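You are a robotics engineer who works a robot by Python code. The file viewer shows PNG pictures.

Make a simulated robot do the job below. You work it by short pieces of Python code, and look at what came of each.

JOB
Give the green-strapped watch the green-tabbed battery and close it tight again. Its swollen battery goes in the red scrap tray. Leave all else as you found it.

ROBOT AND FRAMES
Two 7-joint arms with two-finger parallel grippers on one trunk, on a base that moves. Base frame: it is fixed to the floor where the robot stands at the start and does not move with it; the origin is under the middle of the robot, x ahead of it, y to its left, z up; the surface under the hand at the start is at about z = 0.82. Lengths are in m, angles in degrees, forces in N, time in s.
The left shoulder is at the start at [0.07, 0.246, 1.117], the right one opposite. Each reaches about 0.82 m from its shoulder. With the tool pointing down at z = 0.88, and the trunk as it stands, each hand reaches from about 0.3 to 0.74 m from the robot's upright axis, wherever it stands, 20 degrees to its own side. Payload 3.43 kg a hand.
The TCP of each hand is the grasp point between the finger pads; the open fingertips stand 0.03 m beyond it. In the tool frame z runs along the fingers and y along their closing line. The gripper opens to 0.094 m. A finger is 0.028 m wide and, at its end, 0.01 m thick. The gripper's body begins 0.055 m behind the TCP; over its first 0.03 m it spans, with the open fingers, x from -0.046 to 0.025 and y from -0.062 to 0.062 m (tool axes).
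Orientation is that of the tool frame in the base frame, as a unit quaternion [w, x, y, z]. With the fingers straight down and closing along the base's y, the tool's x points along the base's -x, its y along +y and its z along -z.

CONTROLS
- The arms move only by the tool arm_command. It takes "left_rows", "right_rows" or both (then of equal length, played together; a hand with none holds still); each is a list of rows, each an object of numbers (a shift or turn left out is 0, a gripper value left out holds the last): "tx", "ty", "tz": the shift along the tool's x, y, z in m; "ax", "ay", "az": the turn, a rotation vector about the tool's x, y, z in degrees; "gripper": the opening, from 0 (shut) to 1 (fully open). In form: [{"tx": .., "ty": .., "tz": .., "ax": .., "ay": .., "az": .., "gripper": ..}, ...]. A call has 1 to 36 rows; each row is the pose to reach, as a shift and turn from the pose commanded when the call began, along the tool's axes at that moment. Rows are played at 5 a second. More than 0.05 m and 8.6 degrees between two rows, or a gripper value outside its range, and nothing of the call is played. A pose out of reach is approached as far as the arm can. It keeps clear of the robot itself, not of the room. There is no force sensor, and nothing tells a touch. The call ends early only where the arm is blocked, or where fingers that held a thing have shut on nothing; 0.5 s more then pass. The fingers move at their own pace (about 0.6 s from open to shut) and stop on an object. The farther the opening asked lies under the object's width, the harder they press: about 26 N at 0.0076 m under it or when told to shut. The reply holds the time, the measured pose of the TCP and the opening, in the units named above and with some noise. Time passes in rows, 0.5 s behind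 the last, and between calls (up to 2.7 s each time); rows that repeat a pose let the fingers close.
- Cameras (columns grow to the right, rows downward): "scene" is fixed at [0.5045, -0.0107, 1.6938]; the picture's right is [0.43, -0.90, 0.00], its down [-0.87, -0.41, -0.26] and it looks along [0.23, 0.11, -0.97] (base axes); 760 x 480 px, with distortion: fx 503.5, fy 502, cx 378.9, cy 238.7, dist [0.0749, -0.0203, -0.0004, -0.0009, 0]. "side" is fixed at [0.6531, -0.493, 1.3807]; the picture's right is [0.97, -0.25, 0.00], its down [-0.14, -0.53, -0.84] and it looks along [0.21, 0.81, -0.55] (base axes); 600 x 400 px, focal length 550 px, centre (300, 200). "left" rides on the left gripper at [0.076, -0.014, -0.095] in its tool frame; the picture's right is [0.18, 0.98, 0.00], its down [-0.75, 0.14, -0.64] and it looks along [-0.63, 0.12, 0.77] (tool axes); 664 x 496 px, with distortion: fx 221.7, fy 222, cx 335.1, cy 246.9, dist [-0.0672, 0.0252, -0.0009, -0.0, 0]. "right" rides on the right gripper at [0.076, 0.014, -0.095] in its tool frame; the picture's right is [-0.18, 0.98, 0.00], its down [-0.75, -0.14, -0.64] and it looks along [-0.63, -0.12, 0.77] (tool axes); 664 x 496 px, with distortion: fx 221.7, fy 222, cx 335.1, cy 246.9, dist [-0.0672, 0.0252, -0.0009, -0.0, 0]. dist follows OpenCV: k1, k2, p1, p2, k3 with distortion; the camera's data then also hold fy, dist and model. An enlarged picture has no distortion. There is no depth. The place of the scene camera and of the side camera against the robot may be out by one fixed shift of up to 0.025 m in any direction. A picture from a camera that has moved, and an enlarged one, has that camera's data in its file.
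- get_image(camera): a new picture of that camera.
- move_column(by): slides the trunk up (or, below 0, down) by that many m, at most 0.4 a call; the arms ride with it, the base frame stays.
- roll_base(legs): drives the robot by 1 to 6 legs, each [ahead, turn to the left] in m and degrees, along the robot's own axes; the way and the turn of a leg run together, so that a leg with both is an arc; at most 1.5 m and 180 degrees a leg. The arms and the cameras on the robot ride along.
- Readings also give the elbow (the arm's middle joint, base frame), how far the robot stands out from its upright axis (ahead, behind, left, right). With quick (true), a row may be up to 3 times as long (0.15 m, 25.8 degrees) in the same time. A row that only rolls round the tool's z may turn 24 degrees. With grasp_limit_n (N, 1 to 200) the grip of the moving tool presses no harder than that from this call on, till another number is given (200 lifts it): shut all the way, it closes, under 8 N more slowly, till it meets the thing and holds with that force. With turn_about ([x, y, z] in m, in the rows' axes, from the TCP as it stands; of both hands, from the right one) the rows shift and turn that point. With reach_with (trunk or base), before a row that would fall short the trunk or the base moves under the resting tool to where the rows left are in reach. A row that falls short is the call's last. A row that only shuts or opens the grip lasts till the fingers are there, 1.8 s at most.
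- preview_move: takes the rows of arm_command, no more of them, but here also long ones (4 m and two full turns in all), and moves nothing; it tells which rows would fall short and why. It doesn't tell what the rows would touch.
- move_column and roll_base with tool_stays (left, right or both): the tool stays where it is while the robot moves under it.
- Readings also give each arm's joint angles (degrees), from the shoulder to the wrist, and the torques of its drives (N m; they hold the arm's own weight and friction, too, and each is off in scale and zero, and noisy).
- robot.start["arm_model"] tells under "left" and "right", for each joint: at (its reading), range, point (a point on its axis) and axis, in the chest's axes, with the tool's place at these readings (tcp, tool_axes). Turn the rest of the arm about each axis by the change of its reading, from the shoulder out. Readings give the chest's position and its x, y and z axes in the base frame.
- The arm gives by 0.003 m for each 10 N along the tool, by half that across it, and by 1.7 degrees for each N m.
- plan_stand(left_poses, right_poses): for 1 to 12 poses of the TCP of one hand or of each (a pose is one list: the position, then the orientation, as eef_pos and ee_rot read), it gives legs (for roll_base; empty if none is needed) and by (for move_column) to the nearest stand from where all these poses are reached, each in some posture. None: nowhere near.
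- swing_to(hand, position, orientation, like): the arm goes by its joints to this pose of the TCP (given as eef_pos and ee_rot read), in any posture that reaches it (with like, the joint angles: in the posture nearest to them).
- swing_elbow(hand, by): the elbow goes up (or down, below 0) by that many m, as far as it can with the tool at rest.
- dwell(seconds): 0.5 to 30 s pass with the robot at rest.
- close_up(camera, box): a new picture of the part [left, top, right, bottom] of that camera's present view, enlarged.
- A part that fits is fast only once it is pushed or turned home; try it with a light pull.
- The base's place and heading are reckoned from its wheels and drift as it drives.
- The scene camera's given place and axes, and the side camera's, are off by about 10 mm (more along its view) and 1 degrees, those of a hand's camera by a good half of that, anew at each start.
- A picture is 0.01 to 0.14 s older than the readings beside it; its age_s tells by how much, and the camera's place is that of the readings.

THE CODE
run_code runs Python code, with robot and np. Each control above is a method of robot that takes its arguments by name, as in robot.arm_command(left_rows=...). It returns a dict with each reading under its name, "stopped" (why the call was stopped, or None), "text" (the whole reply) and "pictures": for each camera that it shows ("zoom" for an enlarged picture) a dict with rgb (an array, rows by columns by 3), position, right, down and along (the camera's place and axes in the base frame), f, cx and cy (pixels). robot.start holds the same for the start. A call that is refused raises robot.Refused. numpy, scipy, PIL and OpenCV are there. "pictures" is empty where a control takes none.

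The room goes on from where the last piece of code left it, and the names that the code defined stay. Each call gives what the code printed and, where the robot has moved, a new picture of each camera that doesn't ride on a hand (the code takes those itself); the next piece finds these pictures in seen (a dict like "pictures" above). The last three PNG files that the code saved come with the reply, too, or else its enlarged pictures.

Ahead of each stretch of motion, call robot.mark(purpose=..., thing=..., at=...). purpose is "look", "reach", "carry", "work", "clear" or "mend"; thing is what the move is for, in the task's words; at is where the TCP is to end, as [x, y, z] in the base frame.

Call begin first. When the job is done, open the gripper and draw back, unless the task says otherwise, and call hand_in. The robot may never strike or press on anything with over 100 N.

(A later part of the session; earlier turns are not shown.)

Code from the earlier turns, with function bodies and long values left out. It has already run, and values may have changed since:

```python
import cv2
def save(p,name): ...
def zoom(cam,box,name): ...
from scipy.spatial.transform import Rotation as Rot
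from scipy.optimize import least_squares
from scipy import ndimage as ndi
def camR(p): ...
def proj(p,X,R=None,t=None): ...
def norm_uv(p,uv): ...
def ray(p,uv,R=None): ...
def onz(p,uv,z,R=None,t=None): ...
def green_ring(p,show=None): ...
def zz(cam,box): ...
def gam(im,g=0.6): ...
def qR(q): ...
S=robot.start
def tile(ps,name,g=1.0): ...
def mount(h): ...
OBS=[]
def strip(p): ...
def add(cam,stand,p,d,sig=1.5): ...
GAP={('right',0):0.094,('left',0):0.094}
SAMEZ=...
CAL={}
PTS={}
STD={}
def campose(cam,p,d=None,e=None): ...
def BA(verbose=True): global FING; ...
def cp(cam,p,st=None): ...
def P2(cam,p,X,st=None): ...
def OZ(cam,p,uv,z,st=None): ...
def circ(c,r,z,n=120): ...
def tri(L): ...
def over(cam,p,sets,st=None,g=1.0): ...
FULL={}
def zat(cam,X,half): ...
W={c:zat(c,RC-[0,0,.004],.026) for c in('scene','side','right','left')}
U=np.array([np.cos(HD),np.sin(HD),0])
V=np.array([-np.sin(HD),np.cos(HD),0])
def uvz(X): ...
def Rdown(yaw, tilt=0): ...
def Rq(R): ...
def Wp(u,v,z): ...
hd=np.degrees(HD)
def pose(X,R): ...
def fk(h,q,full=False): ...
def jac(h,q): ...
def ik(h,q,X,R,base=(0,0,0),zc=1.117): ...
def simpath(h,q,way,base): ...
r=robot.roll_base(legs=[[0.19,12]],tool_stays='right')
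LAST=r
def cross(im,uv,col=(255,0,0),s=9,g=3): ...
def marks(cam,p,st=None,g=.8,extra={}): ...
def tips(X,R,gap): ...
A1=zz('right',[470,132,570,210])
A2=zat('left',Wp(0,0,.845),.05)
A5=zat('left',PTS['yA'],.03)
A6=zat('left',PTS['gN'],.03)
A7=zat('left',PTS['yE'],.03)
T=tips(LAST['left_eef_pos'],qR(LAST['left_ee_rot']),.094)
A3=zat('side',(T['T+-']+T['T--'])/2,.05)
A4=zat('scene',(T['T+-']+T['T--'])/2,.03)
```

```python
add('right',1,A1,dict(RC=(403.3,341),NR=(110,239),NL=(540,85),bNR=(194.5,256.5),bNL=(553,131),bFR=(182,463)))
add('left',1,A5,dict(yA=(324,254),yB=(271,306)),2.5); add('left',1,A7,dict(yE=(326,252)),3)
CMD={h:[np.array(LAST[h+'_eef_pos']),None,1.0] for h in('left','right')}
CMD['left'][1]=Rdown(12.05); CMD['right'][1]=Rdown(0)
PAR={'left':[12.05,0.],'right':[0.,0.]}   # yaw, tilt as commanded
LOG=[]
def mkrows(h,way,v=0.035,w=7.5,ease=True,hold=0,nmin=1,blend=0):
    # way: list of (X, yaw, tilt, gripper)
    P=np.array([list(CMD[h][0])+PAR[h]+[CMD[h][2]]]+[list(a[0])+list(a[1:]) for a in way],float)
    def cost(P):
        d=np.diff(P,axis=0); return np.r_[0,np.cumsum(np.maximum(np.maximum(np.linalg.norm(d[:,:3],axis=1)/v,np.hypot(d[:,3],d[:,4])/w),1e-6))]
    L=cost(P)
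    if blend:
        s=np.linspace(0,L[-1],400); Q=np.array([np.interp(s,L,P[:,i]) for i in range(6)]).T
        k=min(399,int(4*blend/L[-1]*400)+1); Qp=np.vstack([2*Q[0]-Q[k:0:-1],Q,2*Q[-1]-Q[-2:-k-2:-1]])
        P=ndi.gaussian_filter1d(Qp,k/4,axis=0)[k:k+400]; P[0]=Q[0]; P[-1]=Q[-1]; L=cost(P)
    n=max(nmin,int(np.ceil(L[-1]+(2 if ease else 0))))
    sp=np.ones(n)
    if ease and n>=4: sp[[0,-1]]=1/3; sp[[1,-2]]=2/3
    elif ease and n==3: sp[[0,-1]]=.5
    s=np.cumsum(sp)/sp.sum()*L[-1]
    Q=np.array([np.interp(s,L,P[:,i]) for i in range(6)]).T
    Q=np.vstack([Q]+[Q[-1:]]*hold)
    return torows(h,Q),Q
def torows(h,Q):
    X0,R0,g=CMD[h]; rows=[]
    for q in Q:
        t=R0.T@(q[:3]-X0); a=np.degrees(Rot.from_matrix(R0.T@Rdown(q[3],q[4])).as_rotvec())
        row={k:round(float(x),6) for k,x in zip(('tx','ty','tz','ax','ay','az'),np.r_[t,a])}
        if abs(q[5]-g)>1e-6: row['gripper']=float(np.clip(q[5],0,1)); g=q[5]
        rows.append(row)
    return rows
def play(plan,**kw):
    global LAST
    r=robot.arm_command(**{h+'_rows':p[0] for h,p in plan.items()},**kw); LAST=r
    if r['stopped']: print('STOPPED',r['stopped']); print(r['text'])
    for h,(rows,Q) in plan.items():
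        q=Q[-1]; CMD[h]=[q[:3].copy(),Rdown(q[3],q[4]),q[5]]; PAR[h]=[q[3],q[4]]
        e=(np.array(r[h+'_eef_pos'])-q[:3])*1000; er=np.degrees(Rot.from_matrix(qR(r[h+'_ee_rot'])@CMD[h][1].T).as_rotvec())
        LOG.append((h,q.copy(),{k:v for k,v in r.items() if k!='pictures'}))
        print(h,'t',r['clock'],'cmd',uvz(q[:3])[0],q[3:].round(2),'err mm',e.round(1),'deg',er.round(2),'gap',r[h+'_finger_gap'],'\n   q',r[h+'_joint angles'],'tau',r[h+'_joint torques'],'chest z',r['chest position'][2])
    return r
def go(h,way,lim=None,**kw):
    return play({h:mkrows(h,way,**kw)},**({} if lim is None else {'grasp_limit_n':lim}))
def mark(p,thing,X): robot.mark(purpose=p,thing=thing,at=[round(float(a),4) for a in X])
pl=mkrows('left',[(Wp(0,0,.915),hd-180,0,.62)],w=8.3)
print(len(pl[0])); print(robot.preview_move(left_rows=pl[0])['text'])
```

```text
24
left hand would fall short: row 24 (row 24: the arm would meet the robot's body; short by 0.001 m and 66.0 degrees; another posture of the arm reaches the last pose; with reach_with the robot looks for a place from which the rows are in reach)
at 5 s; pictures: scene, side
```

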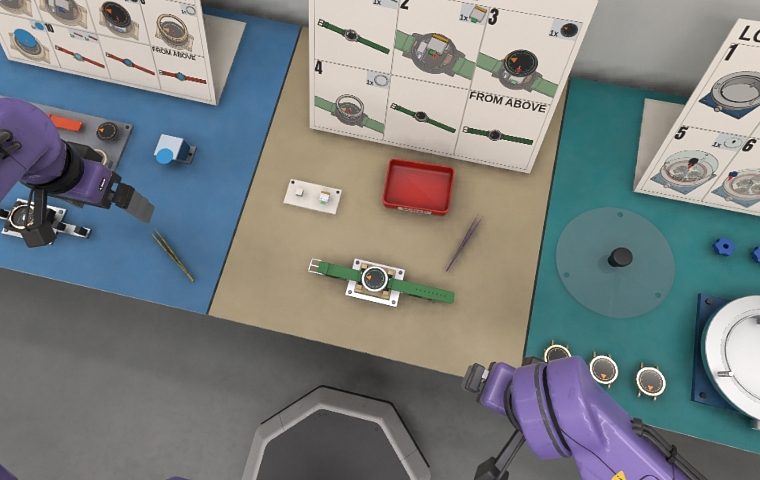

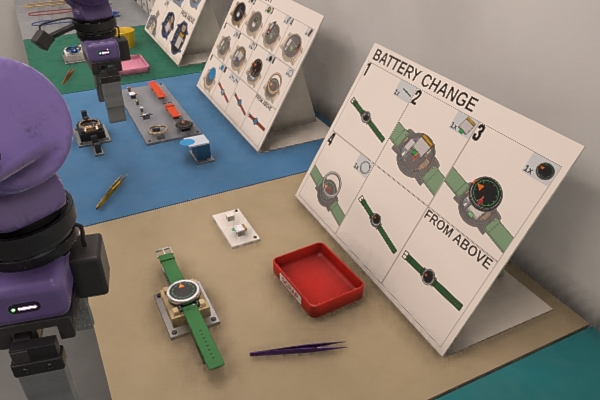

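```python
def prev(h,way,**kw):
    kw.setdefault('w',14); kw.setdefault('v',.05)
    pl=mkrows(h,way,ease=False,**kw); return robot.preview_move(**{h+'_rows':pl[0]})['text']
for y in(-60,-90,-110,-130,-150,60,90,120,150):
    print(y,prev('left',[(Wp(0,0,.915),hd+y,0,.62),(Wp(0,0,.883),hd+y,0,.62)]))
for y in(-120,-150,-180,-220):
    print('late',y,prev('left',[(Wp(0,0,.915),hd-60,0,.62),(Wp(0,0,.883),hd+y,0,.62)]))
for y,t in((-180,0),(-180,30),(-180,40),(0,-30),(-90,0),(0,0),(-270,0)):
    print('R',y,t,prev('right',[(Wp(-.02,0,.915),hd+y,t,.62),(Wp(-.02,0,.88),hd+y,t,.62)]))
```

```text
-60 every row is in reach
-90 every row is in reach
-110 every row is in reach
-130 every row is in reach
-150 every row is in reach
60 every row is in reach
90 every row is in reach
120 left hand would fall short: row 10 (row 10: the arm would meet the robot's body; short by 0.035 m and 4.0 degrees; another posture of the arm reaches the last pose; with reach_with the robot looks for a place from which the rows are in reach)
150 left hand would fall short: row 10, 11, 12 (row 10: the arm would meet the robot's body; short by 0.025 m and 9.0 degrees; another posture of the arm reaches the last pose; with reach_with the robot looks for a place from which the rows are in reach)
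late -120 every row is in reach
late -150 every row is in reach
late -180 left hand would fall short: row 17 (row 17: the arm would meet the robot's body; short by 0.001 m and 67.0 degrees; another posture of the arm reaches the last pose; with reach_with the robot looks for a place from which the rows are in reach)
late -220 left hand would fall short: row 18, 19, 20 (row 18: the arm would meet the robot's body; short by 0.0 m and 54.0 degrees; another posture of the arm reaches the last pose; with reach_with the robot looks for a place from which the rows are in reach)
R -180 0 every row is in reach
R -180 30 every row is in reach
R -180 40 every row is in reach
R 0 -30 every row is in reach
R -90 0 every row is in reach
R 0 0 every row is in reach
R -270 0 right hand would fall short: row 14, 15, 16, 17, 18, 19, 20 (row 14: joint 7 at its end (1 is at the shoulder); short by 0.005 m and 118.0 degrees; another posture of the arm reaches the last pose; with reach_with the robot looks for a place from which the rows are in reach)
at 5 s; pictures: scene, side
```

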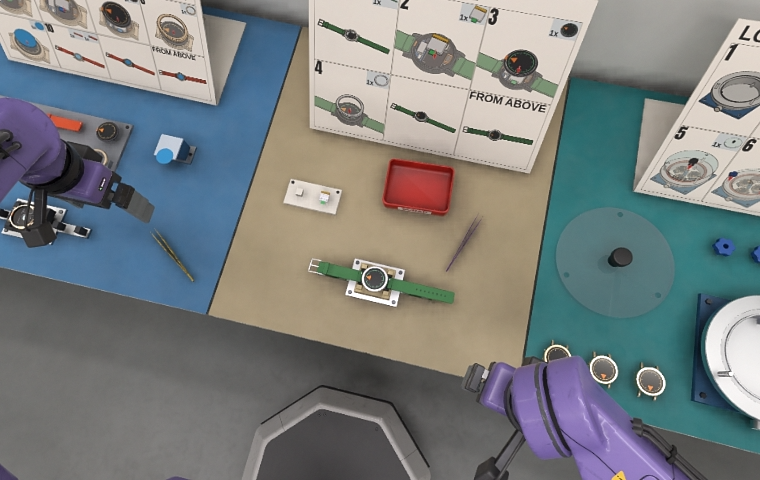

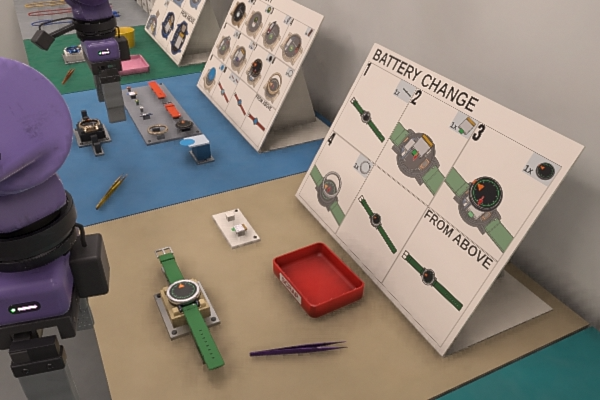

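```python
def go(h,way,lim=None,check=True,**kw):
    pl=mkrows(h,way,**kw)
    if check:
        t=robot.preview_move(**{h+'_rows':pl[0]})['text']
        if 'every row is in reach' not in t: raise RuntimeError(t)
    return play({h:pl},**({} if lim is None else {'grasp_limit_n':lim}))
mark('reach','bezel ring of the green-strapped watch',Wp(0,0,.883))
r=go('left',[(Wp(-.001,-.001,.903),hd-135,0,.62)],w=8.0)
GAP[('left',2)]=.62*.094
A1=zat('left',Wp(0,0,.85),.04); A2=zat('side',Wp(0,0,.865),.04); A3=zat('right',Wp(0,0,.865),.045)
T=tips(r['left_eef_pos'],qR(r['left_ee_rot']),r['left_finger_gap'])
tile([marks('left',A1,extra=T),FULL['left']],'a.png'); tile([marks('side',A2,extra=T),marks('right',A3,extra=T)],'b.png')
```

```text
left t 9.1 cmd [ -1.  -1. 903.] [-123.08    0.      0.62] err mm [-0.  -2.1  1.3] deg [-0.05  0.1   0.05] gap 0.0601 
   q [136.2, -13.5, 34.4, 91.2, -5.3, -54.9, -72.6] tau [16.76, 5.5, 3.57, -4.64, 0.04, 0.13, -0.02] chest z 1.118
left FR [560.7 280.4]; left NL [76.6 97.6]; left NR [329.3 406.7]; left RC [332.1 275.3]; left bFR [550.9 292.2]; left bNL [ 96.8 167.5]; left bNR [311.9 422.2]; left T++ [565.3 306.2]; left T+- [132.3 228.3]; left T-+ [505.8 455.8]; left T-- [120.3 394.2]; 
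side FL [392.1 188.4]; side NL [143.7 265.7]; side RC [303.7 230.9]; side bFL [390.2 158.4]; side bFR [484.5 342.8]; side bNL [148.6 232.1]; side T++ [462.7 165.9]; side T+- [188.9 101.9]; side T-+ [397.8 256.8]; side T-- [117.2 188.7]; 
right FL [391.3 214.4]; right FR [  4.4 340.1]; right NR [ 10.2 130.7]; right RC [306.4 232.9]; right bFL [402.9 254.1]; right bFR [ 81.2 356.9]; right bNL [457.6  20.9]; right bNR [ 95.5 149.5]; right T++ [259.7 423.2]; right T+- [571.2 148.5]; right T-+ [161.2 380.3]; right T-- [466.3  91.1];
at 9 s; pictures: scene, side, a.png, b.png
```

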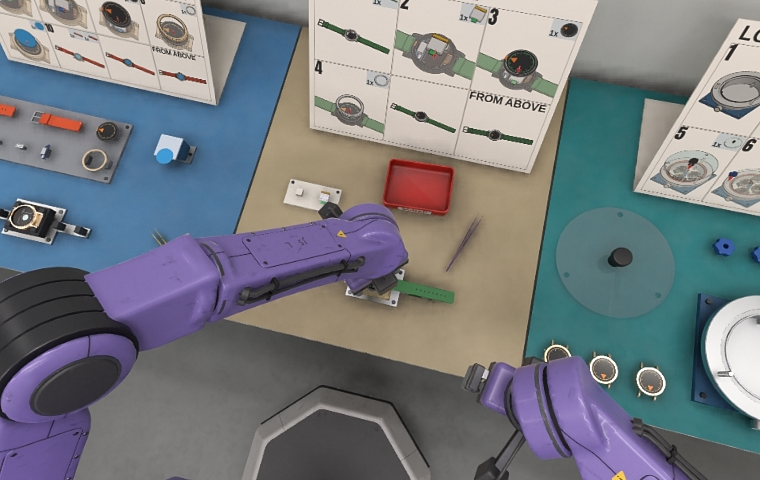

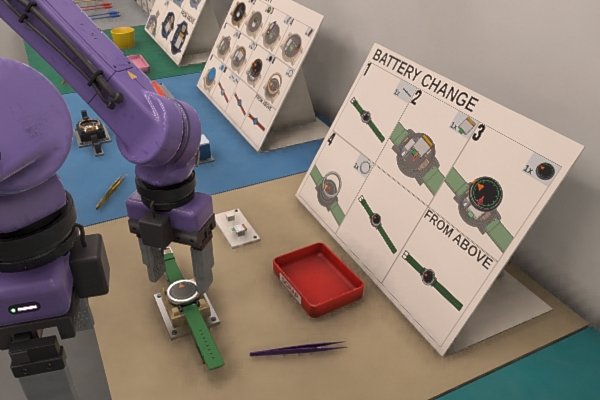

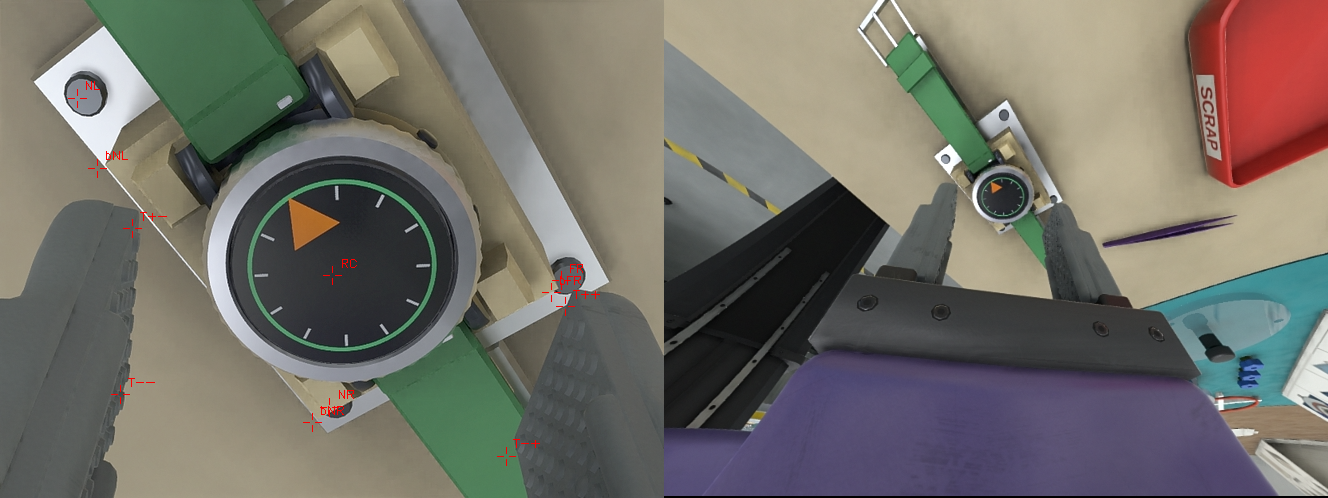

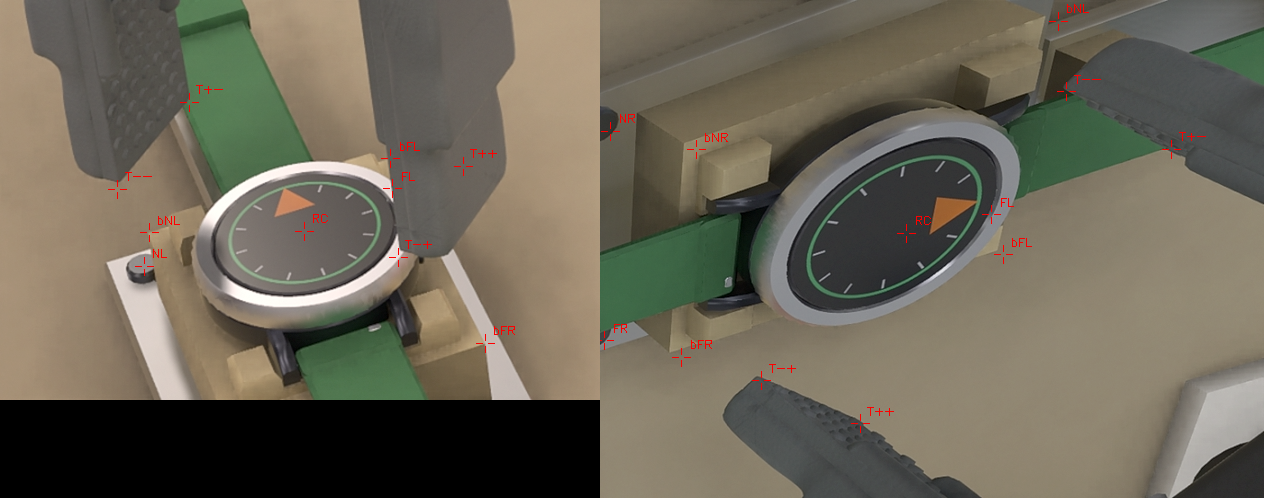

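```python
def toolfrom(h,p,e=None):
    Rm,tm=mount(h); R0,t0=campose(h,p,np.zeros(6),e); R=R0@Rm.T; return t0-R@tm,R
print(r['pictures'].keys(), r['left_eef_pos'],CMD['left'][0])
for p in [r['pictures'].get('left'),A1,robot.get_image(camera='left')['pictures']['left']]:
    if p is not None:
        X,R=toolfrom('left',p); print(X.round(4),np.degrees(Rot.from_matrix(R@CMD['left'][1].T).as_rotvec()).round(2),p['position'],p['age_s'])
for h in('left','right'):
    p=S['pictures'][h]; R=qR(S[h+'_ee_rot']); print(h,R.T@(p['position']-S[h+'_eef_pos']),(R.T@camR(p)).T.round(4))
p=A1;R=qR(r['left_ee_rot']); print(R.T@(p['position']-r['left_eef_pos']),(R.T@camR(p)).T.round(4))
print(r['text'])
```

```text
dict_keys([]) [0.648, 0.088, 0.9043] [0.64800387 0.09007958 0.903     ]
[0.6498 0.0897 0.903 ] [-0.09  0.1   0.06] [0.6795 0.1613 0.9978] 0.039
[0.6498 0.0897 0.903 ] [-0.09  0.1   0.06] [0.6795 0.1613 0.9978] 0.039
left [ 0.07558925 -0.015      -0.09454901] [[ 0.1837  0.983  -0.0009]
 [-0.752   0.1399 -0.6441]
 [-0.633   0.119   0.7649]]
right [ 0.07613044  0.01524054 -0.09636956] [[-0.1844  0.9828  0.0017]
 [-0.7527 -0.1401 -0.6433]
 [-0.632  -0.1199  0.7656]]
[ 0.07846009 -0.01362882 -0.0936251 ] [[ 0.1842  0.9829 -0.0003]
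 [-0.7525  0.1409 -0.6433]
 [-0.6322  0.1188  0.7656]]
clock: 9.1
left_eef_pos: [0.648, 0.088, 0.9043]
left_ee_rot: [0.0, 0.879, 0.477, -0.001]
left_finger_gap: 0.0601
left_joint angles: [136.2, -13.5, 34.4, 91.2, -5.3, -54.9, -72.6]
left_joint torques: [16.76, 5.5, 3.57, -4.64, 0.04, 0.13, -0.02]
left_elbow: [0.4296, 0.2352, 1.3026]
right_eef_pos: [0.5558, -0.1482, 1.0253]
right_ee_rot: [0.0, 0.0, 1.0, 0.002]
right_finger_gap: 0.0939
right_joint angles: [169.8, 66.6, 29.7, 140.3, 87.7, 100.2, -142.0]
right_joint torques: [5.72, -5.08, 5.53, -4.61, 0.01, 0.33, 0.13]
right_elbow: [0.4103, -0.4505, 1.2434]
left joints allow a turn about the tool's z of: [150.0, -10.0]
trunk travel left (down, up): [-0.697, 0.143]
robot x, y, heading: [0.1883, 0.02, 11.9]
stands out: [0.53, 0.272, 0.312, 0.582]
chest position: [0.1903, 0.0192, 1.118]
chest axes: [[0.978, 0.2087, 0.0], [-0.2087, 0.978, 0.0002], [0.0001, -0.0002, 1.0]]
at 9 s; pictures: none, as the robot has not moved
```

```python
REF={}
def toolpose(h,st):
    return toolfrom(h,REF[(h,st)],STD.get((h,st)))
def BA(verbose=True,pts=False):
    global FING
    cams=['scene','side','left','right']
    sp=lambda n:n[:2] in('F+','F-','T+','T-')
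    names=sorted({o[3] for o in OBS if not sp(o[3])})
    stands=sorted({(o[0],o[1]) for o in OBS if o[0] in('left','right')})
    for o in OBS: REF.setdefault((o[0],o[1]),o[2])
    for n in names:
        if n not in PTS:
            o=[o for o in OBS if o[3]==n][0]; PTS[n]=OZ(o[0],o[2],o[4],0.85,o[1])[0]
    x0=np.r_[np.concatenate([CAL.get(c,np.zeros(6)) for c in cams]),FING,np.concatenate([STD.get(s,np.zeros(6)) for s in stands]),np.concatenate([PTS[n] for n in names])]
    groups={}
    for o in OBS: groups.setdefault((o[0],o[1]),[]).append(o)
    GG={k:(np.array([norm_uv(o[2],o[4])[0] for o in v]),np.array([o[2]['f'] for o in v]),np.array([o[5] for o in v]),camR(REF[k])) for k,v in groups.items()}
    MT={h:mount(h) for h in('left','right')}
    def un(x):
        return dict(zip(cams,x[:24].reshape(4,6))),x[24:27],dict(zip(stands,x[27:27+6*len(stands)].reshape(-1,6))),dict(zip(names,x[27+6*len(stands):].reshape(-1,3)))
    rv=lambda a:cv2.Rodrigues(np.array(a))[0]
    def res(x,det=False):
        C,fg,E,P=un(x); r=[]; dd=[]
        N={k:((rv(E[k][:3])@GG[k][3],REF[k]['position']+E[k][3:]) if k in E else (GG[k][3],REF[k]['position'])) for k in groups}
        for k,os_ in groups.items():
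            cam,st=k; R0,t0=N[k]; R=R0@rv(C[cam][:3]); t=t0+R0@C[cam][3:]; X=[]
            for o in os_:
                n=o[3]
                if sp(n):
                    kk=k if n[0]=='F' else ({'L':'left','R':'right'}[n[3]],int(n[4:]))
                    Xt=np.array([(1 if n[1]=='+' else -1)*(0.014+fg[0]),(1 if n[2]=='+' else -1)*(GAP[kk]/2+fg[1]),0.03+fg[2]])
                    Rm,tm=MT[kk[0]]; X.append(N[kk][1]+N[kk][0]@(Rm.T@(Xt-tm)))
                else: X.append(P[n])
            Y=(np.array(X)-t)@R; d=(Y[:,:2]/Y[:,2:]-GG[k][0])*GG[k][1][:,None]
            r.append((d/GG[k][2][:,None]).ravel())
            if det: dd+=[(cam,st,o[3],di.round(1).tolist()) for o,di in zip(os_,d) if np.abs(di).max()>2*o[5]]
        if det: return dd
        for c in cams:
            f=c in('scene','side'); r.append(C[c][:3]/np.radians(1 if f else .6)); r.append(C[c][3:]/(np.array([.018,.018,.025]) if f else np.array([.005,.005,.008])))
        for s in stands:
            r.append(E[s][:3]/np.radians([.1,.1,.4 if s[1]==0 else .12])); r.append(E[s][3:]/(np.array([.003,.003,.0008]) if s[1]==0 else .0008))
        r.append(fg/np.array([.001,.001,.0005]))
        for g in SAMEZ:
            z=np.array([P[n][2] for n in g if n in P]); r.append((z-z.mean())/.0001)
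        return np.concatenate(r)
    s=least_squares(res,x0,x_scale=0.001,loss='soft_l1',f_scale=2,max_nfev=25)
    C,FING,E,P=un(s.x); CAL.update(C); PTS.update(P); STD.update(E)
    sd=un(np.sqrt(np.diag(np.linalg.inv(s.jac.T@s.jac))))
    if verbose:
        print('cost',s.cost,len(s.fun)-len(s.x),'fing',(FING*1000).round(2))
        for c in cams: print(c,np.degrees(C[c][:3]).round(2),(C[c][3:]*1000).round(1),'+-',np.degrees(sd[0][c][:3]).round(2),(sd[0][c][3:]*1000).round(1))
        for k in stands: print(k,np.degrees(E[k][:3]).round(2),(E[k][3:]*1000).round(2))
        for n in (names if pts else ['RC']): print(n,uvz(P[n])[0],(sd[3][n]*1000).round(1))
        print(res(s.x,True))
ORG=PTS['RC'].copy()
def uvz(X): X=np.atleast_2d(X); d=X-ORG; return (np.c_[d@U,d@V,X[:,2]]*1000).round(2)
def Wp(u,v,z): X=ORG+U*u+V*v; X[2]=z; return X
def fitcirc(X):
    A=np.c_[2*X[:,:2],np.ones(len(X))]; s=np.linalg.lstsq(A,(X[:,:2]**2).sum(1),rcond=None)[0]
    return np.r_[s[:2],X[0,2]],np.sqrt(s[2]+s[0]**2+s[1]**2)
def dial(cam,p,z,st=None):
    e=green_ring(p); a=np.linspace(0,2*np.pi,60); th=np.radians(e[2])
    E=np.c_[e[1][0]/2*np.cos(a),e[1][1]/2*np.sin(a)]@np.array([[np.cos(th),np.sin(th)],[-np.sin(th),np.cos(th)]])+e[0]
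    c,rad=fitcirc(OZ(cam,p,E,z,st)); out={'RC':P2(cam,p,c,st)[0]}
    m=np.zeros(p['rgb'].shape[:2],np.uint8); cv2.fillPoly(m,[P2(cam,p,circ(c,rad*.935,z),st).round().astype(np.int32)],1); cv2.fillPoly(m,[P2(cam,p,circ(c,rad*.7,z),st).round().astype(np.int32)],0)
    b=p['rgb'].min(2).astype(float); bg=ndi.median_filter(b,15); d=(b-bg)*m; lab,n=ndi.label(d>0.35*np.percentile(d[m>0],99.7))
    for i in range(1,n+1):
        if (lab==i).sum()<8: continue
        v,u=ndi.center_of_mass(d*(lab==i)); X=OZ(cam,p,(u,v),z,st)[0]-c
        ang=np.degrees(np.arctan2(-X@U,X@V))%360; k=round(ang/30)
        if abs(ang-30*k)<5 and k%12 and abs(np.linalg.norm(X)/rad-.86)<.04: out['k%d'%k]=np.array([u,v])
    return out,c,rad
OBS[:]=[o for o in OBS if o[3]!='RC']
for cam,p,st in [('scene',W['scene'],0),('side',W['side'],0),('right',W['right'],0),('left',W['left'],0),('left',A1,2),('right',A3,2)]:
    d,c,rad=dial(cam,p,.857,st); print(cam,st,len(d),uvz(c),rad); add(cam,st,p,d,1.0)
SAMEZ.append(['RC']+['k%d'%k for k in range(1,12)])
GAP[('left',2)]=.0601
A4=zz('left',[255,90,375,180]); A5=zz('left',[255,170,315,240]); A6=zz('left',[360,190,430,265])
tile([marks('left',A4),A1],'a.png'); tile([A5,A6],'b.png',.7)
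print(A3['position'],REF.get(('right',1)))
```

```text
scene 0 12 [[  0.03   0.02 857.  ]] 0.014716908565957176
side 0 12 [[  0.1   -0.07 857.  ]] 0.014695236711050715
right 0 12 [[  0.25  -0.13 857.  ]] 0.014676845768951048
left 0 12 [[  0.21  -0.17 857.  ]] 0.01469877491025799
left 2 12 [[  1.69  -0.11 857.  ]] 0.014595675392390263
right 2 12 [[ -2.02  -2.64 857.  ]] 0.01460305678032818
left FL [458.7 146.4]; left NL [145.4 388. ]; left bFL [487.5 242. ]; left bNL [169.4 471.2]; 
[ 0.4802 -0.1352  1.1208] None
at 9 s; pictures: a.png, b.png
```

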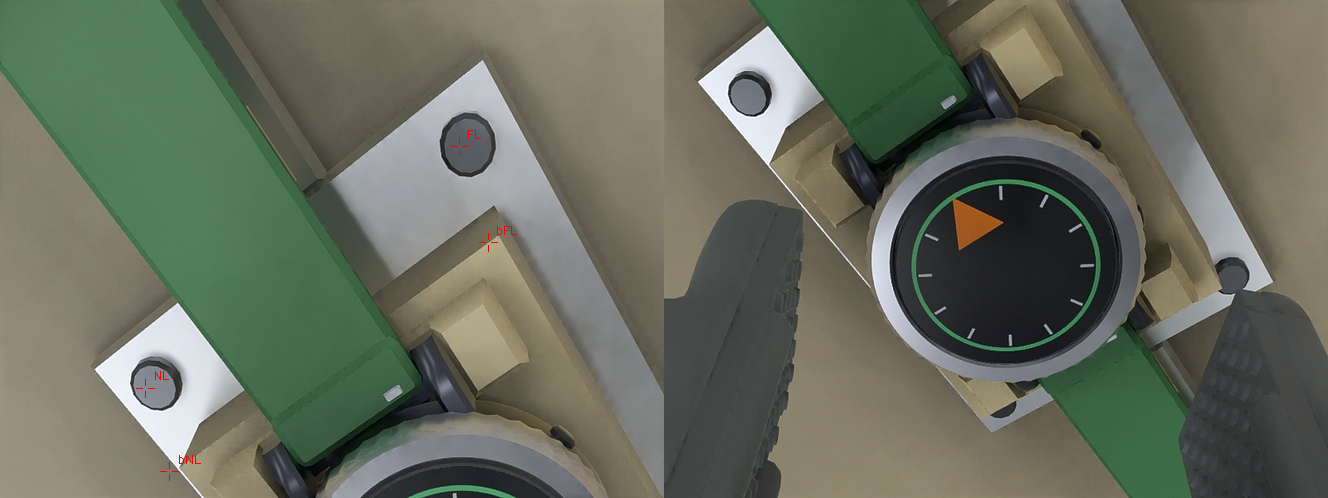

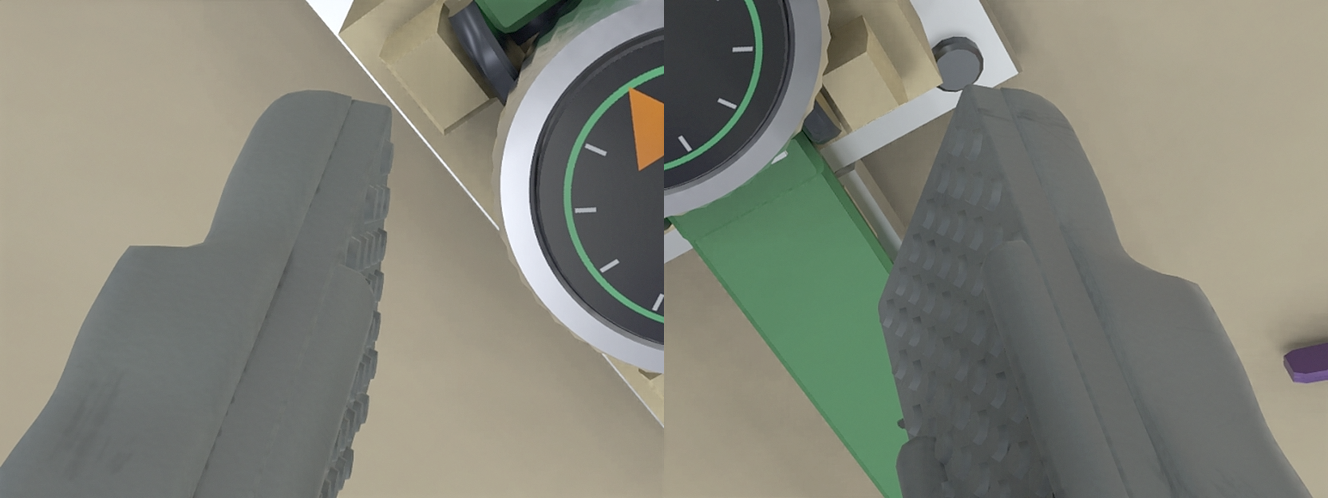

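```python
add('left',2,A5,{'F+-':(392,106)},3); add('left',2,A6,{'F++':(302,84),'F-+':(213,308)},3)
add('left',2,A4,dict(FL=(467.5,147),NL=(154.5,385),bFL=(498.5,237),bNL=(177,466)))
add('left',2,A1,dict(FR=(569,275)))
BA()
Xl,Rl=toolpose('left',2); print(uvz(Xl)); T=tips(Xl,Rl,.0601)
B1=zat('side',(T['T--']+T['T+-'])/2,.016); B2=zat('side',T['T-+'],.016); B3=zat('right',(T['T--']+T['T+-'])/2,.018); B4=zat('right',(T['T-+']+T['T++'])/2,.018)
tile([marks('side',B1,0,.6,T),marks('side',B2,0,.6,T)],'a.png'); tile([marks('right',B3,2,.6,T),marks('right',B4,2,.6,T)],'b.png')
```

```text
cost 20.927067012532756 241 fing [-0.32  0.32 -0.05]
scene [ 0.62 -1.18  0.26] [ -4.  -10.3   3.4] +- [0.26 0.19 0.13] [3.  3.8 2.2]
side [ 0.07 -0.03  0.05] [ 8.7 12.  13.5] +- [0.11 0.13 0.16] [2.  1.8 2.3]
left [ 0.09 -0.07 -0.37] [-2.2  1.4  2.3] +- [0.16 0.16 0.12] [0.4 0.6 1.2]
right [-0.39 -0.51  0.58] [ 3.1 -3.1 11. ] +- [0.19 0.14 0.12] [0.4 0.6 1.1]
('left', 0) [-0.01  0.01  0.11] [-0.21 -0.43 -0.4 ]
('left', 1) [ 0.02  0.01 -0.  ] [-0.17  0.28  0.16]
('left', 2) [-0.02 -0.01 -0.04] [-0.19 -0.41  0.01]
('right', 0) [-0.04  0.01 -0.13] [-1.12 -1.56 -0.23]
('right', 1) [ 0.01 -0.02  0.02] [0.16 0.04 0.37]
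('right', 2) [ 0.02 -0.02 -0.01] [0.27 0.21 0.11]
RC [  0.73  -1.54 854.61] [0.6 0.6 1.2]
[]
[[  0.4   -2.13 903.  ]]
side k1 [536.1 377.9]; side T+- [380.8 100.2]; side T-- [213.2 302.4]; 
side FL [284.7  80.2]; side RC [ 78.6 178.7]; side bFL [283.3   6.3]; side k10 [184.   93.6]; side k11 [114.6  76.8]; side k5 [ 41.6 283.5]; side k6 [121.7 272.8]; side k7 [191.  236.5]; side k8 [228.8 185.3]; side k9 [225.5 132.6]; side T-+ [300.9 204.1]; 
right T+- [452. 309.]; right T-- [210.  176.2]; 
right T++ [449.8 302. ]; right T-+ [209.  196.5];
at 9 s; pictures: a.png, b.png
```

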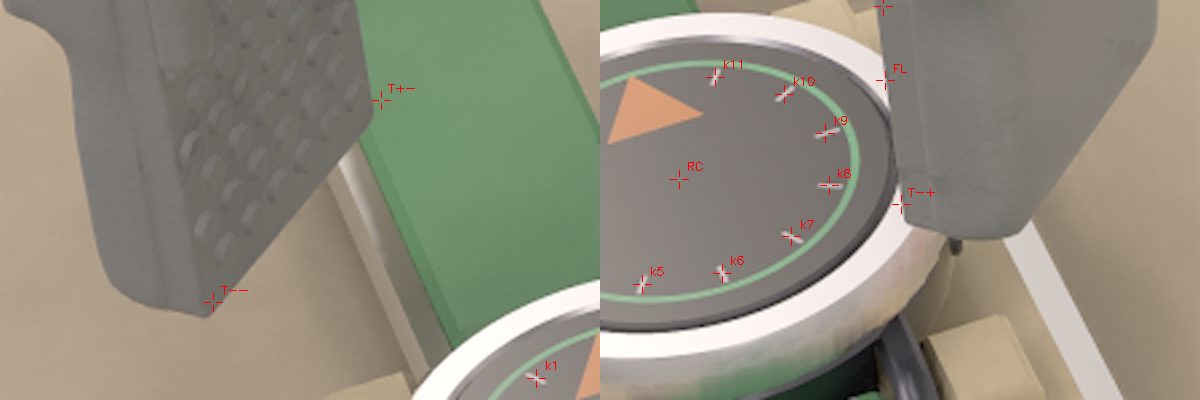

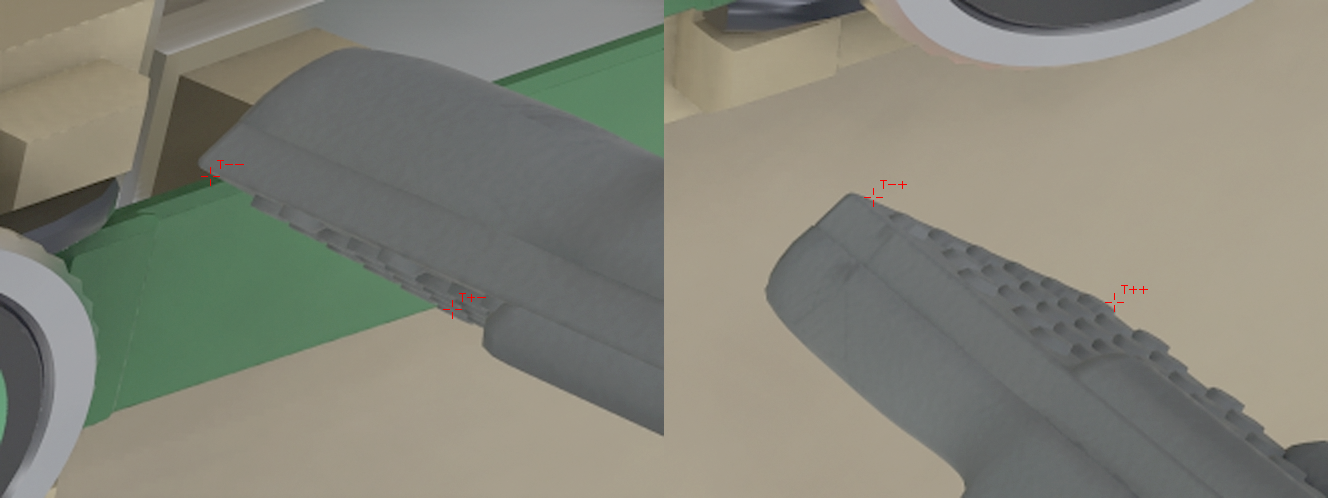

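```python
add('side',0,B1,{'T+-L2':(375,117),'T--L2':(207,319)},2); add('side',0,B2,{'T-+L2':(305,222)},2)
add('right',2,B3,{'T--L2':(197,164)},2); add('right',2,B4,{'T-+L2':(187,192),'T++L2':(442,298)},2.5)
BA(pts=True)
Xl,Rl=toolpose('left',2); print(uvz(Xl),np.degrees(Rot.from_matrix(Rl@CMD['left'][1].T).as_rotvec()))
print(uvz(PTS['RC'])-uvz(Xl+Rl@[0,0,.03+FING[2]]))
```

```text
cost 29.6484021295187 253 fing [-0.2   0.7  -0.04]
scene [ 0.63 -1.17  0.29] [ -4.3 -10.2   2.3] +- [0.25 0.19 0.12] [2.9 3.7 2.1]
side [ 0.03 -0.01  0.11] [ 8.4 10.8 12.6] +- [0.11 0.12 0.14] [1.9 1.6 2.2]
left [ 0.06 -0.08 -0.33] [-2.1  1.6  1. ] +- [0.16 0.16 0.11] [0.4 0.5 0.6]
right [-0.38 -0.54  0.62] [ 3.2 -3.   9.9] +- [0.16 0.14 0.11] [0.4 0.5 0.7]
('left', 0) [-0.02  0.02  0.12] [ 0.27 -0.27 -0.44]
('left', 1) [ 0.03 -0.02  0.  ] [0.16 0.44 0.23]
('left', 2) [-0.04 -0.02  0.01] [-0.81 -0.8  -0.05]
('right', 0) [-0.05  0.01 -0.11] [-0.94 -1.46 -0.12]
('right', 1) [ 0.01 -0.03  0.02] [0.21 0.08 0.42]
('right', 2) [ 0.04 -0.03 -0.02] [ 0.38  0.33 -0.02]
FL [ 27.5   37.32 825.09] [0.7 0.6 0.8]
FR [ 27.75 -40.51 825.08] [0.7 0.6 0.8]
NL [-26.49  37.73 825.11] [0.6 0.6 0.8]
NR [-26.59 -40.41 825.05] [0.7 0.6 0.8]
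RC [  0.47  -1.39 855.67] [0.6 0.6 0.8]
bFL [ 26.53  29.34 840.61] [0.7 0.6 0.8]
bFR [ 26.41 -32.39 840.62] [0.7 0.6 0.8]
bNL [-25.36  29.81 840.62] [0.6 0.6 0.8]
bNR [-25.33 -32.36 840.62] [0.7 0.6 0.8]
gD [163.8  549.67 837.57] [1.2 2.  1.5]
gF [185.74 525.16 824.73] [1.2 1.8 1.1]
gN [ 77.88 525.92 824.74] [1.1 1.6 1.1]
k1 [ -5.93   9.76 855.68] [0.6 0.6 0.8]
k10 [ 11.65   4.99 855.65] [0.7 0.6 0.8]
k11 [  6.94   9.73 855.66] [0.6 0.6 0.8]
k2 [-10.65   5.08 855.69] [0.6 0.6 0.8]
k3 [-12.39  -1.4  855.68] [0.6 0.6 0.8]
k4 [-10.69  -7.78 855.68] [0.6 0.6 0.8]
k5 [ -5.99 -12.51 855.67] [0.7 0.6 0.8]
k6 [  0.38 -14.25 855.67] [0.7 0.6 0.8]
k7 [  6.88 -12.56 855.66] [0.7 0.6 0.8]
k8 [ 11.62  -7.88 855.65] [0.7 0.6 0.8]
k9 [ 13.35  -1.39 855.66] [0.7 0.6 0.8]
pFL [136.97 177.77 833.57] [0.8 0.9 1. ]
pFR [137.15 166.51 833.56] [0.8 0.9 1. ]
pNL [125.09 177.56 833.55] [0.8 0.9 1. ]
pNR [124.95 166.34 833.59] [0.8 0.9 1. ]
sL [149.14 191.17 824.73] [0.9 0.9 1.1]
sR [149.11 105.02 824.74] [0.9 0.8 1.1]
tabL [116.39 127.59 837.2 ] [0.8 0.8 1. ]
tabR [116.44 120.52 837.17] [0.8 0.8 1. ]
tw [ -54.94 -323.11  831.03] [1.4 1.4 2.8]
yA [ -0.61 413.57 823.11] [0.9 1.  1.2]
yB [  7.06 408.35 823.11] [0.9 1.  1.2]
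yE [-68.64 308.67 825.13] [0.8 0.8 1. ]
[('right', 2, 'T++L2', [-9.3, -0.2])]
[[ -0.23  -2.45 902.95]] [-0.1272053   0.08499317  0.07216333]
[[  0.76   1.12 -17.33]]
at 9 s; pictures: none, as the robot has not moved
```

```python
XB=Wp(-.00024,.00012,.8819)
mark('reach','bezel ring of the green-strapped watch',XB)
rows,Q=mkrows('left',[(XB,hd-135,0,.62)],v=.008)
q=Q[-1].copy(); Q=np.vstack([Q,np.r_[q[:5],.52],np.r_[q[:5],0]])
r=play({'left':(torows('left',Q),Q)})
def locate(h,st,p,z=None,use=None):
    # tool pose from one hand picture of the dial (position only + small rotation), cameras fixed
    d=use if use is not None else dial(h,p,PTS['RC'][2])[0]
    X=np.array([PTS[n] for n in d]); uv=np.array(list(d.values()))
    def f(e):
        R,t=campose(h,p,None,e); return np.r_[(proj(p,X,R,t)-uv).ravel()/.5,e[:3]/np.radians(.1),e[3:]/.001]
    s=least_squares(f,np.zeros(6),x_scale=.001); STD[(h,st)]=s.x; REF[(h,st)]=strip(p)
    return toolpose(h,st)
BOXL=[275,135,405,235]
def look(name='a.png'):
    a=zz('left',BOXL); b=zz('side',[152,270,218,318]); c=zz('right',[490,150,580,218]); tile([a,b,c],name,.75); return a,b,c
K0=look()
Xl,Rl=locate('left',3,K0[0]); print(uvz(Xl),uvz(PTS['RC'])-uvz(Xl+Rl@[0,0,.03]))
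```

```text
left t 11.4 cmd [ -0.24   0.12 881.9 ] [-123.08    0.      0.  ] err mm [ 0.4 -1.  -0.4] deg [-0.05  0.1   0.21] gap 0.0436 
   q [132.6, -12.6, 34.7, 91.0, -10.3, -53.0, -70.6] tau [15.71, 5.09, 3.85, -5.27, 0.07, 0.03, -0.01] chest z 1.1169
[[  0.93  -0.43 881.94]] [[-0.42 -0.89  3.73]]
at 11 s; pictures: scene, side, a.png
```

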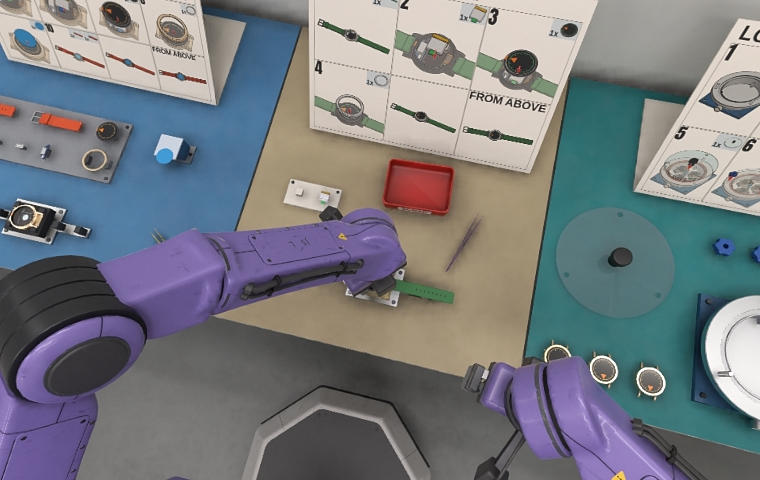

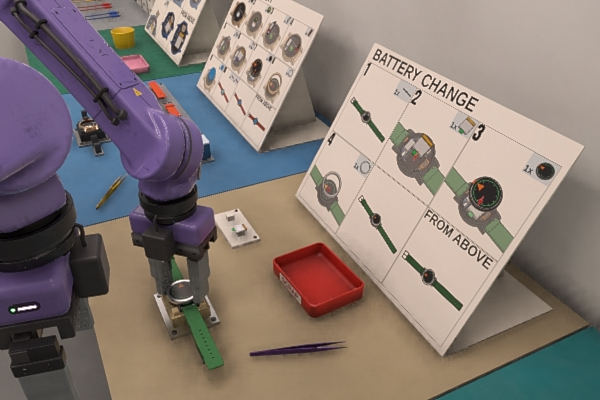

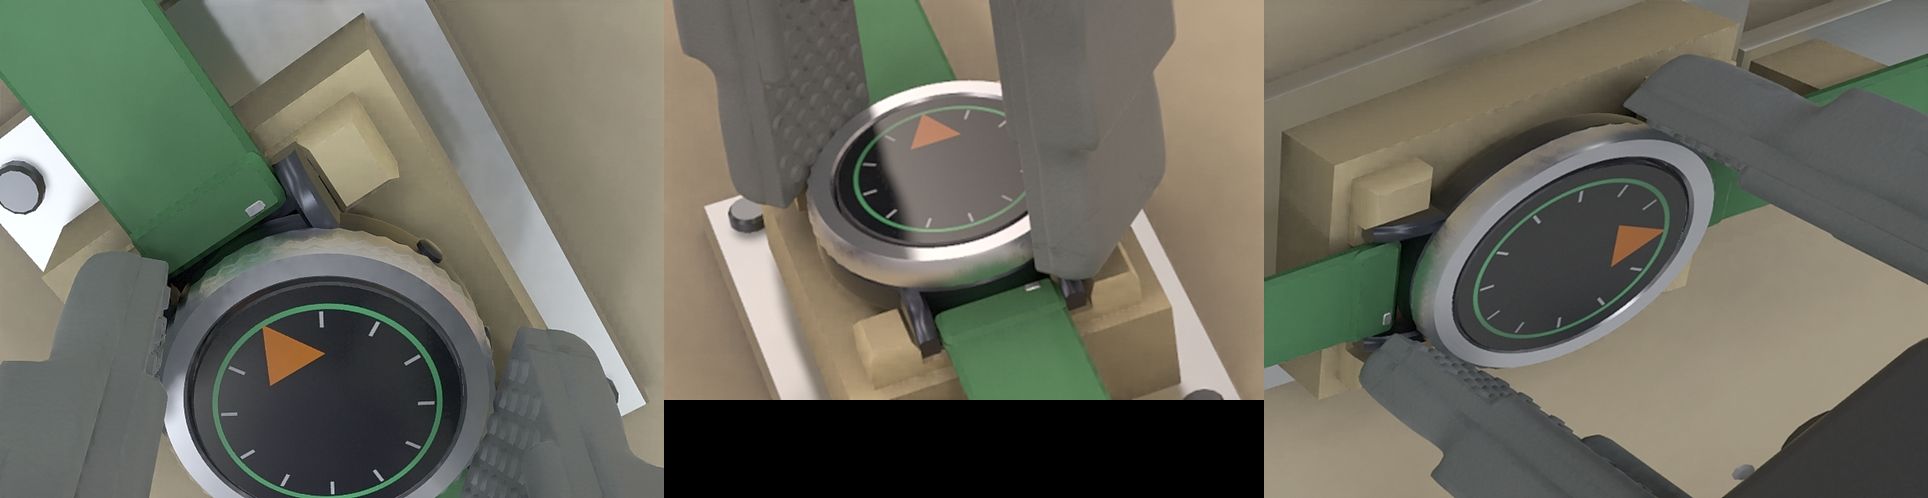

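```python
BOXL=[280,165,400,255]
K0=look()
Xl,Rl=locate('left',3,K0[0]); print(uvz(Xl),uvz(PTS['RC'])-uvz(Xl+Rl@[0,0,.03]),STD[('left',3)], Rl.T@(PTS['RC']-Xl)*1000)
pl=mkrows('left',[(XB,hd+85,0,0)],w=15); print(robot.preview_move(left_rows=pl[0])['text']); print(r['text'])
```

```text
[[  0.94  -0.41 881.96]] [[-0.43 -0.92  3.71]] [ 0.00051942 -0.00054364 -0.00022459  0.00039923  0.00035599  0.00027742] [-0.96337673  0.3477835  26.29055579]
every row is in reach
clock: 11.4
left_eef_pos: [0.6489, 0.0903, 0.8815]
left_ee_rot: [0.0, 0.878, 0.478, -0.001]
left_finger_gap: 0.0436
left_joint angles: [132.6, -12.6, 34.7, 91.0, -10.3, -53.0, -70.6]
left_joint torques: [15.71, 5.09, 3.85, -5.27, 0.07, 0.03, -0.01]
left_elbow: [0.44, 0.2432, 1.2854]
right_eef_pos: [0.5558, -0.1481, 1.0254]
right_ee_rot: [0.0, 0.0, 1.0, 0.002]
right_finger_gap: 0.0939
right_joint angles: [169.9, 66.5, 29.8, 140.2, 87.8, 100.3, -142.1]
right_joint torques: [6.7, -4.99, 5.06, -4.6, -0.04, 0.38, 0.08]
right_elbow: [0.4139, -0.4519, 1.2389]
left joints allow a turn about the tool's z of: [150.0, -20.0]
trunk travel left (down, up): [-0.697, 0.143]
robot x, y, heading: [0.1883, 0.02, 11.9]
stands out: [0.531, 0.272, 0.311, 0.582]
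chest position: [0.19, 0.0196, 1.1169]
chest axes: [[0.978, 0.2087, -0.0001], [-0.2087, 0.978, 0.0001], [0.0001, -0.0001, 1.0]]
at 11 s; pictures: scene, side, a.png
```

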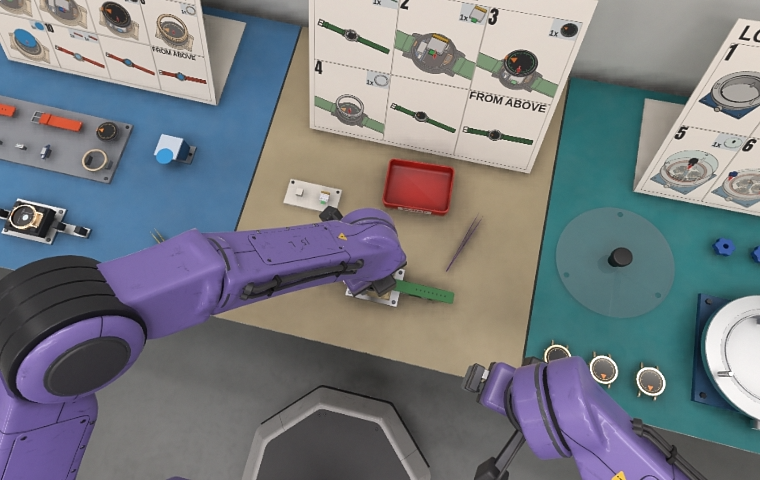

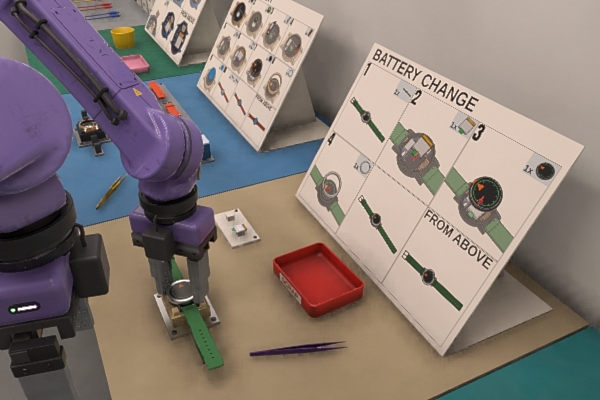

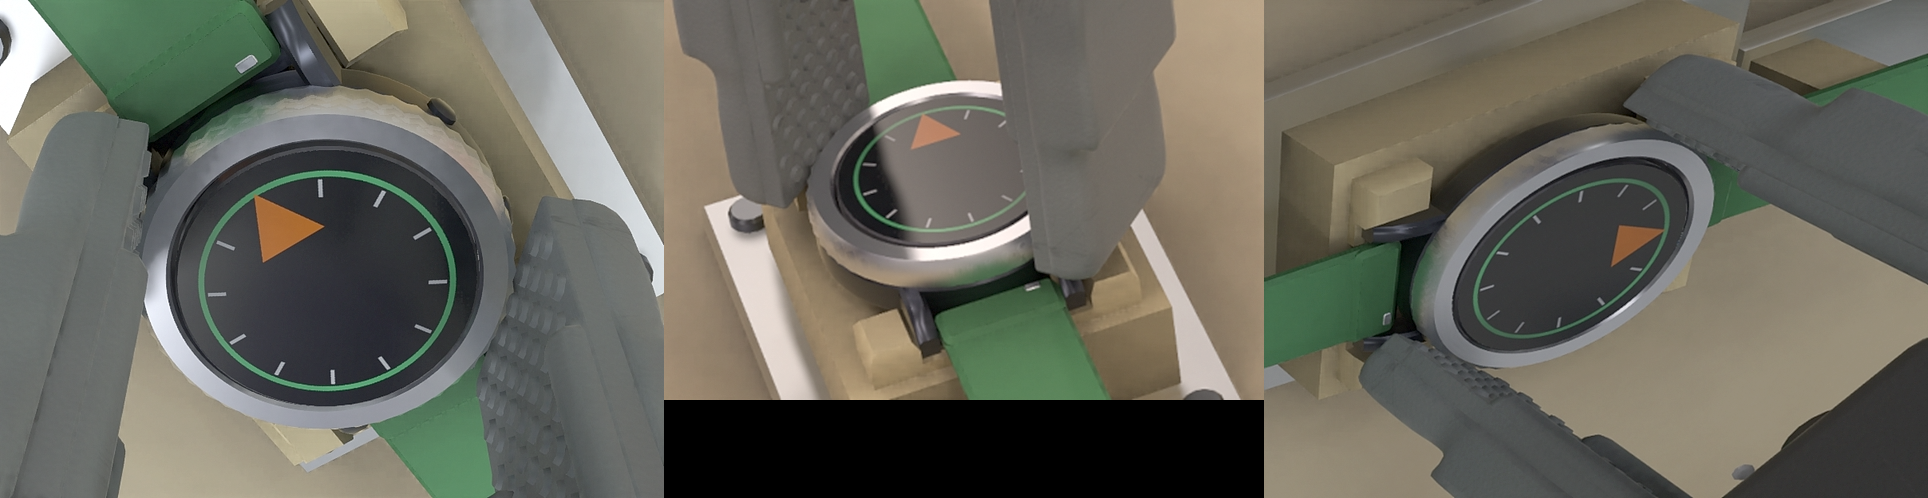

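```python
def turn(h,dy,dz=0,c=(0,0),w=7.5,ease=True):
    X0,R0,g=CMD[h]; y0=PAR[h][0]; cc=np.array([c[0],c[1],0]); C=X0+R0@cc
    n=int(np.ceil(abs(dy)/w+(2 if ease else 0))); sp=np.ones(n)
    if ease and n>=4: sp[[0,-1]]=1/3; sp[[1,-2]]=2/3
    s=np.cumsum(sp)/sp.sum()
    return np.array([np.r_[C+[0,0,dz*a]-Rdown(y0+dy*a)@cc,y0+dy*a,0,g] for a in s])
def playQ(h,Q,check=True,**kw):
    Q=np.array(Q,float); rows=torows(h,Q)
    if check:
        t=robot.preview_move(**{h+'_rows':rows})['text']
        if 'every row is in reach' not in t: raise RuntimeError(t)
    return play({h:(rows,Q)},**kw)
CB=(-.0008,0)
Q=turn('left',90,.0003,CB)
mark('work','unscrew the bezel ring',Q[-1,:3])
r=playQ('left',Q)
K1=look()
Xl,Rl=locate('left',4,K1[0]); print(uvz(Xl),Rl.T@(PTS['RC']-Xl)*1000,np.degrees(Rot.from_matrix(Rl@CMD['left'][1].T).as_rotvec()))
```

```text
left t 14.9 cmd [ -1.37   0.12 882.2 ] [-33.08   0.     0.  ] err mm [0.5 0.5 0.6] deg [-0.11  0.03 -0.06] gap 0.0435 
   q [133.6, -13.7, 33.8, 91.2, -8.3, -52.4, 17.9] tau [16.85, 4.86, 3.69, -4.84, 0.17, 0.21, 0.05] chest z 1.1166
[[ -0.41  -0.62 882.06]] [-1.1876859   0.04681617 26.383239  ] [ 0.09171909 -0.01456807 -0.51095001]
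at 15 s; pictures: scene, side, a.png
```

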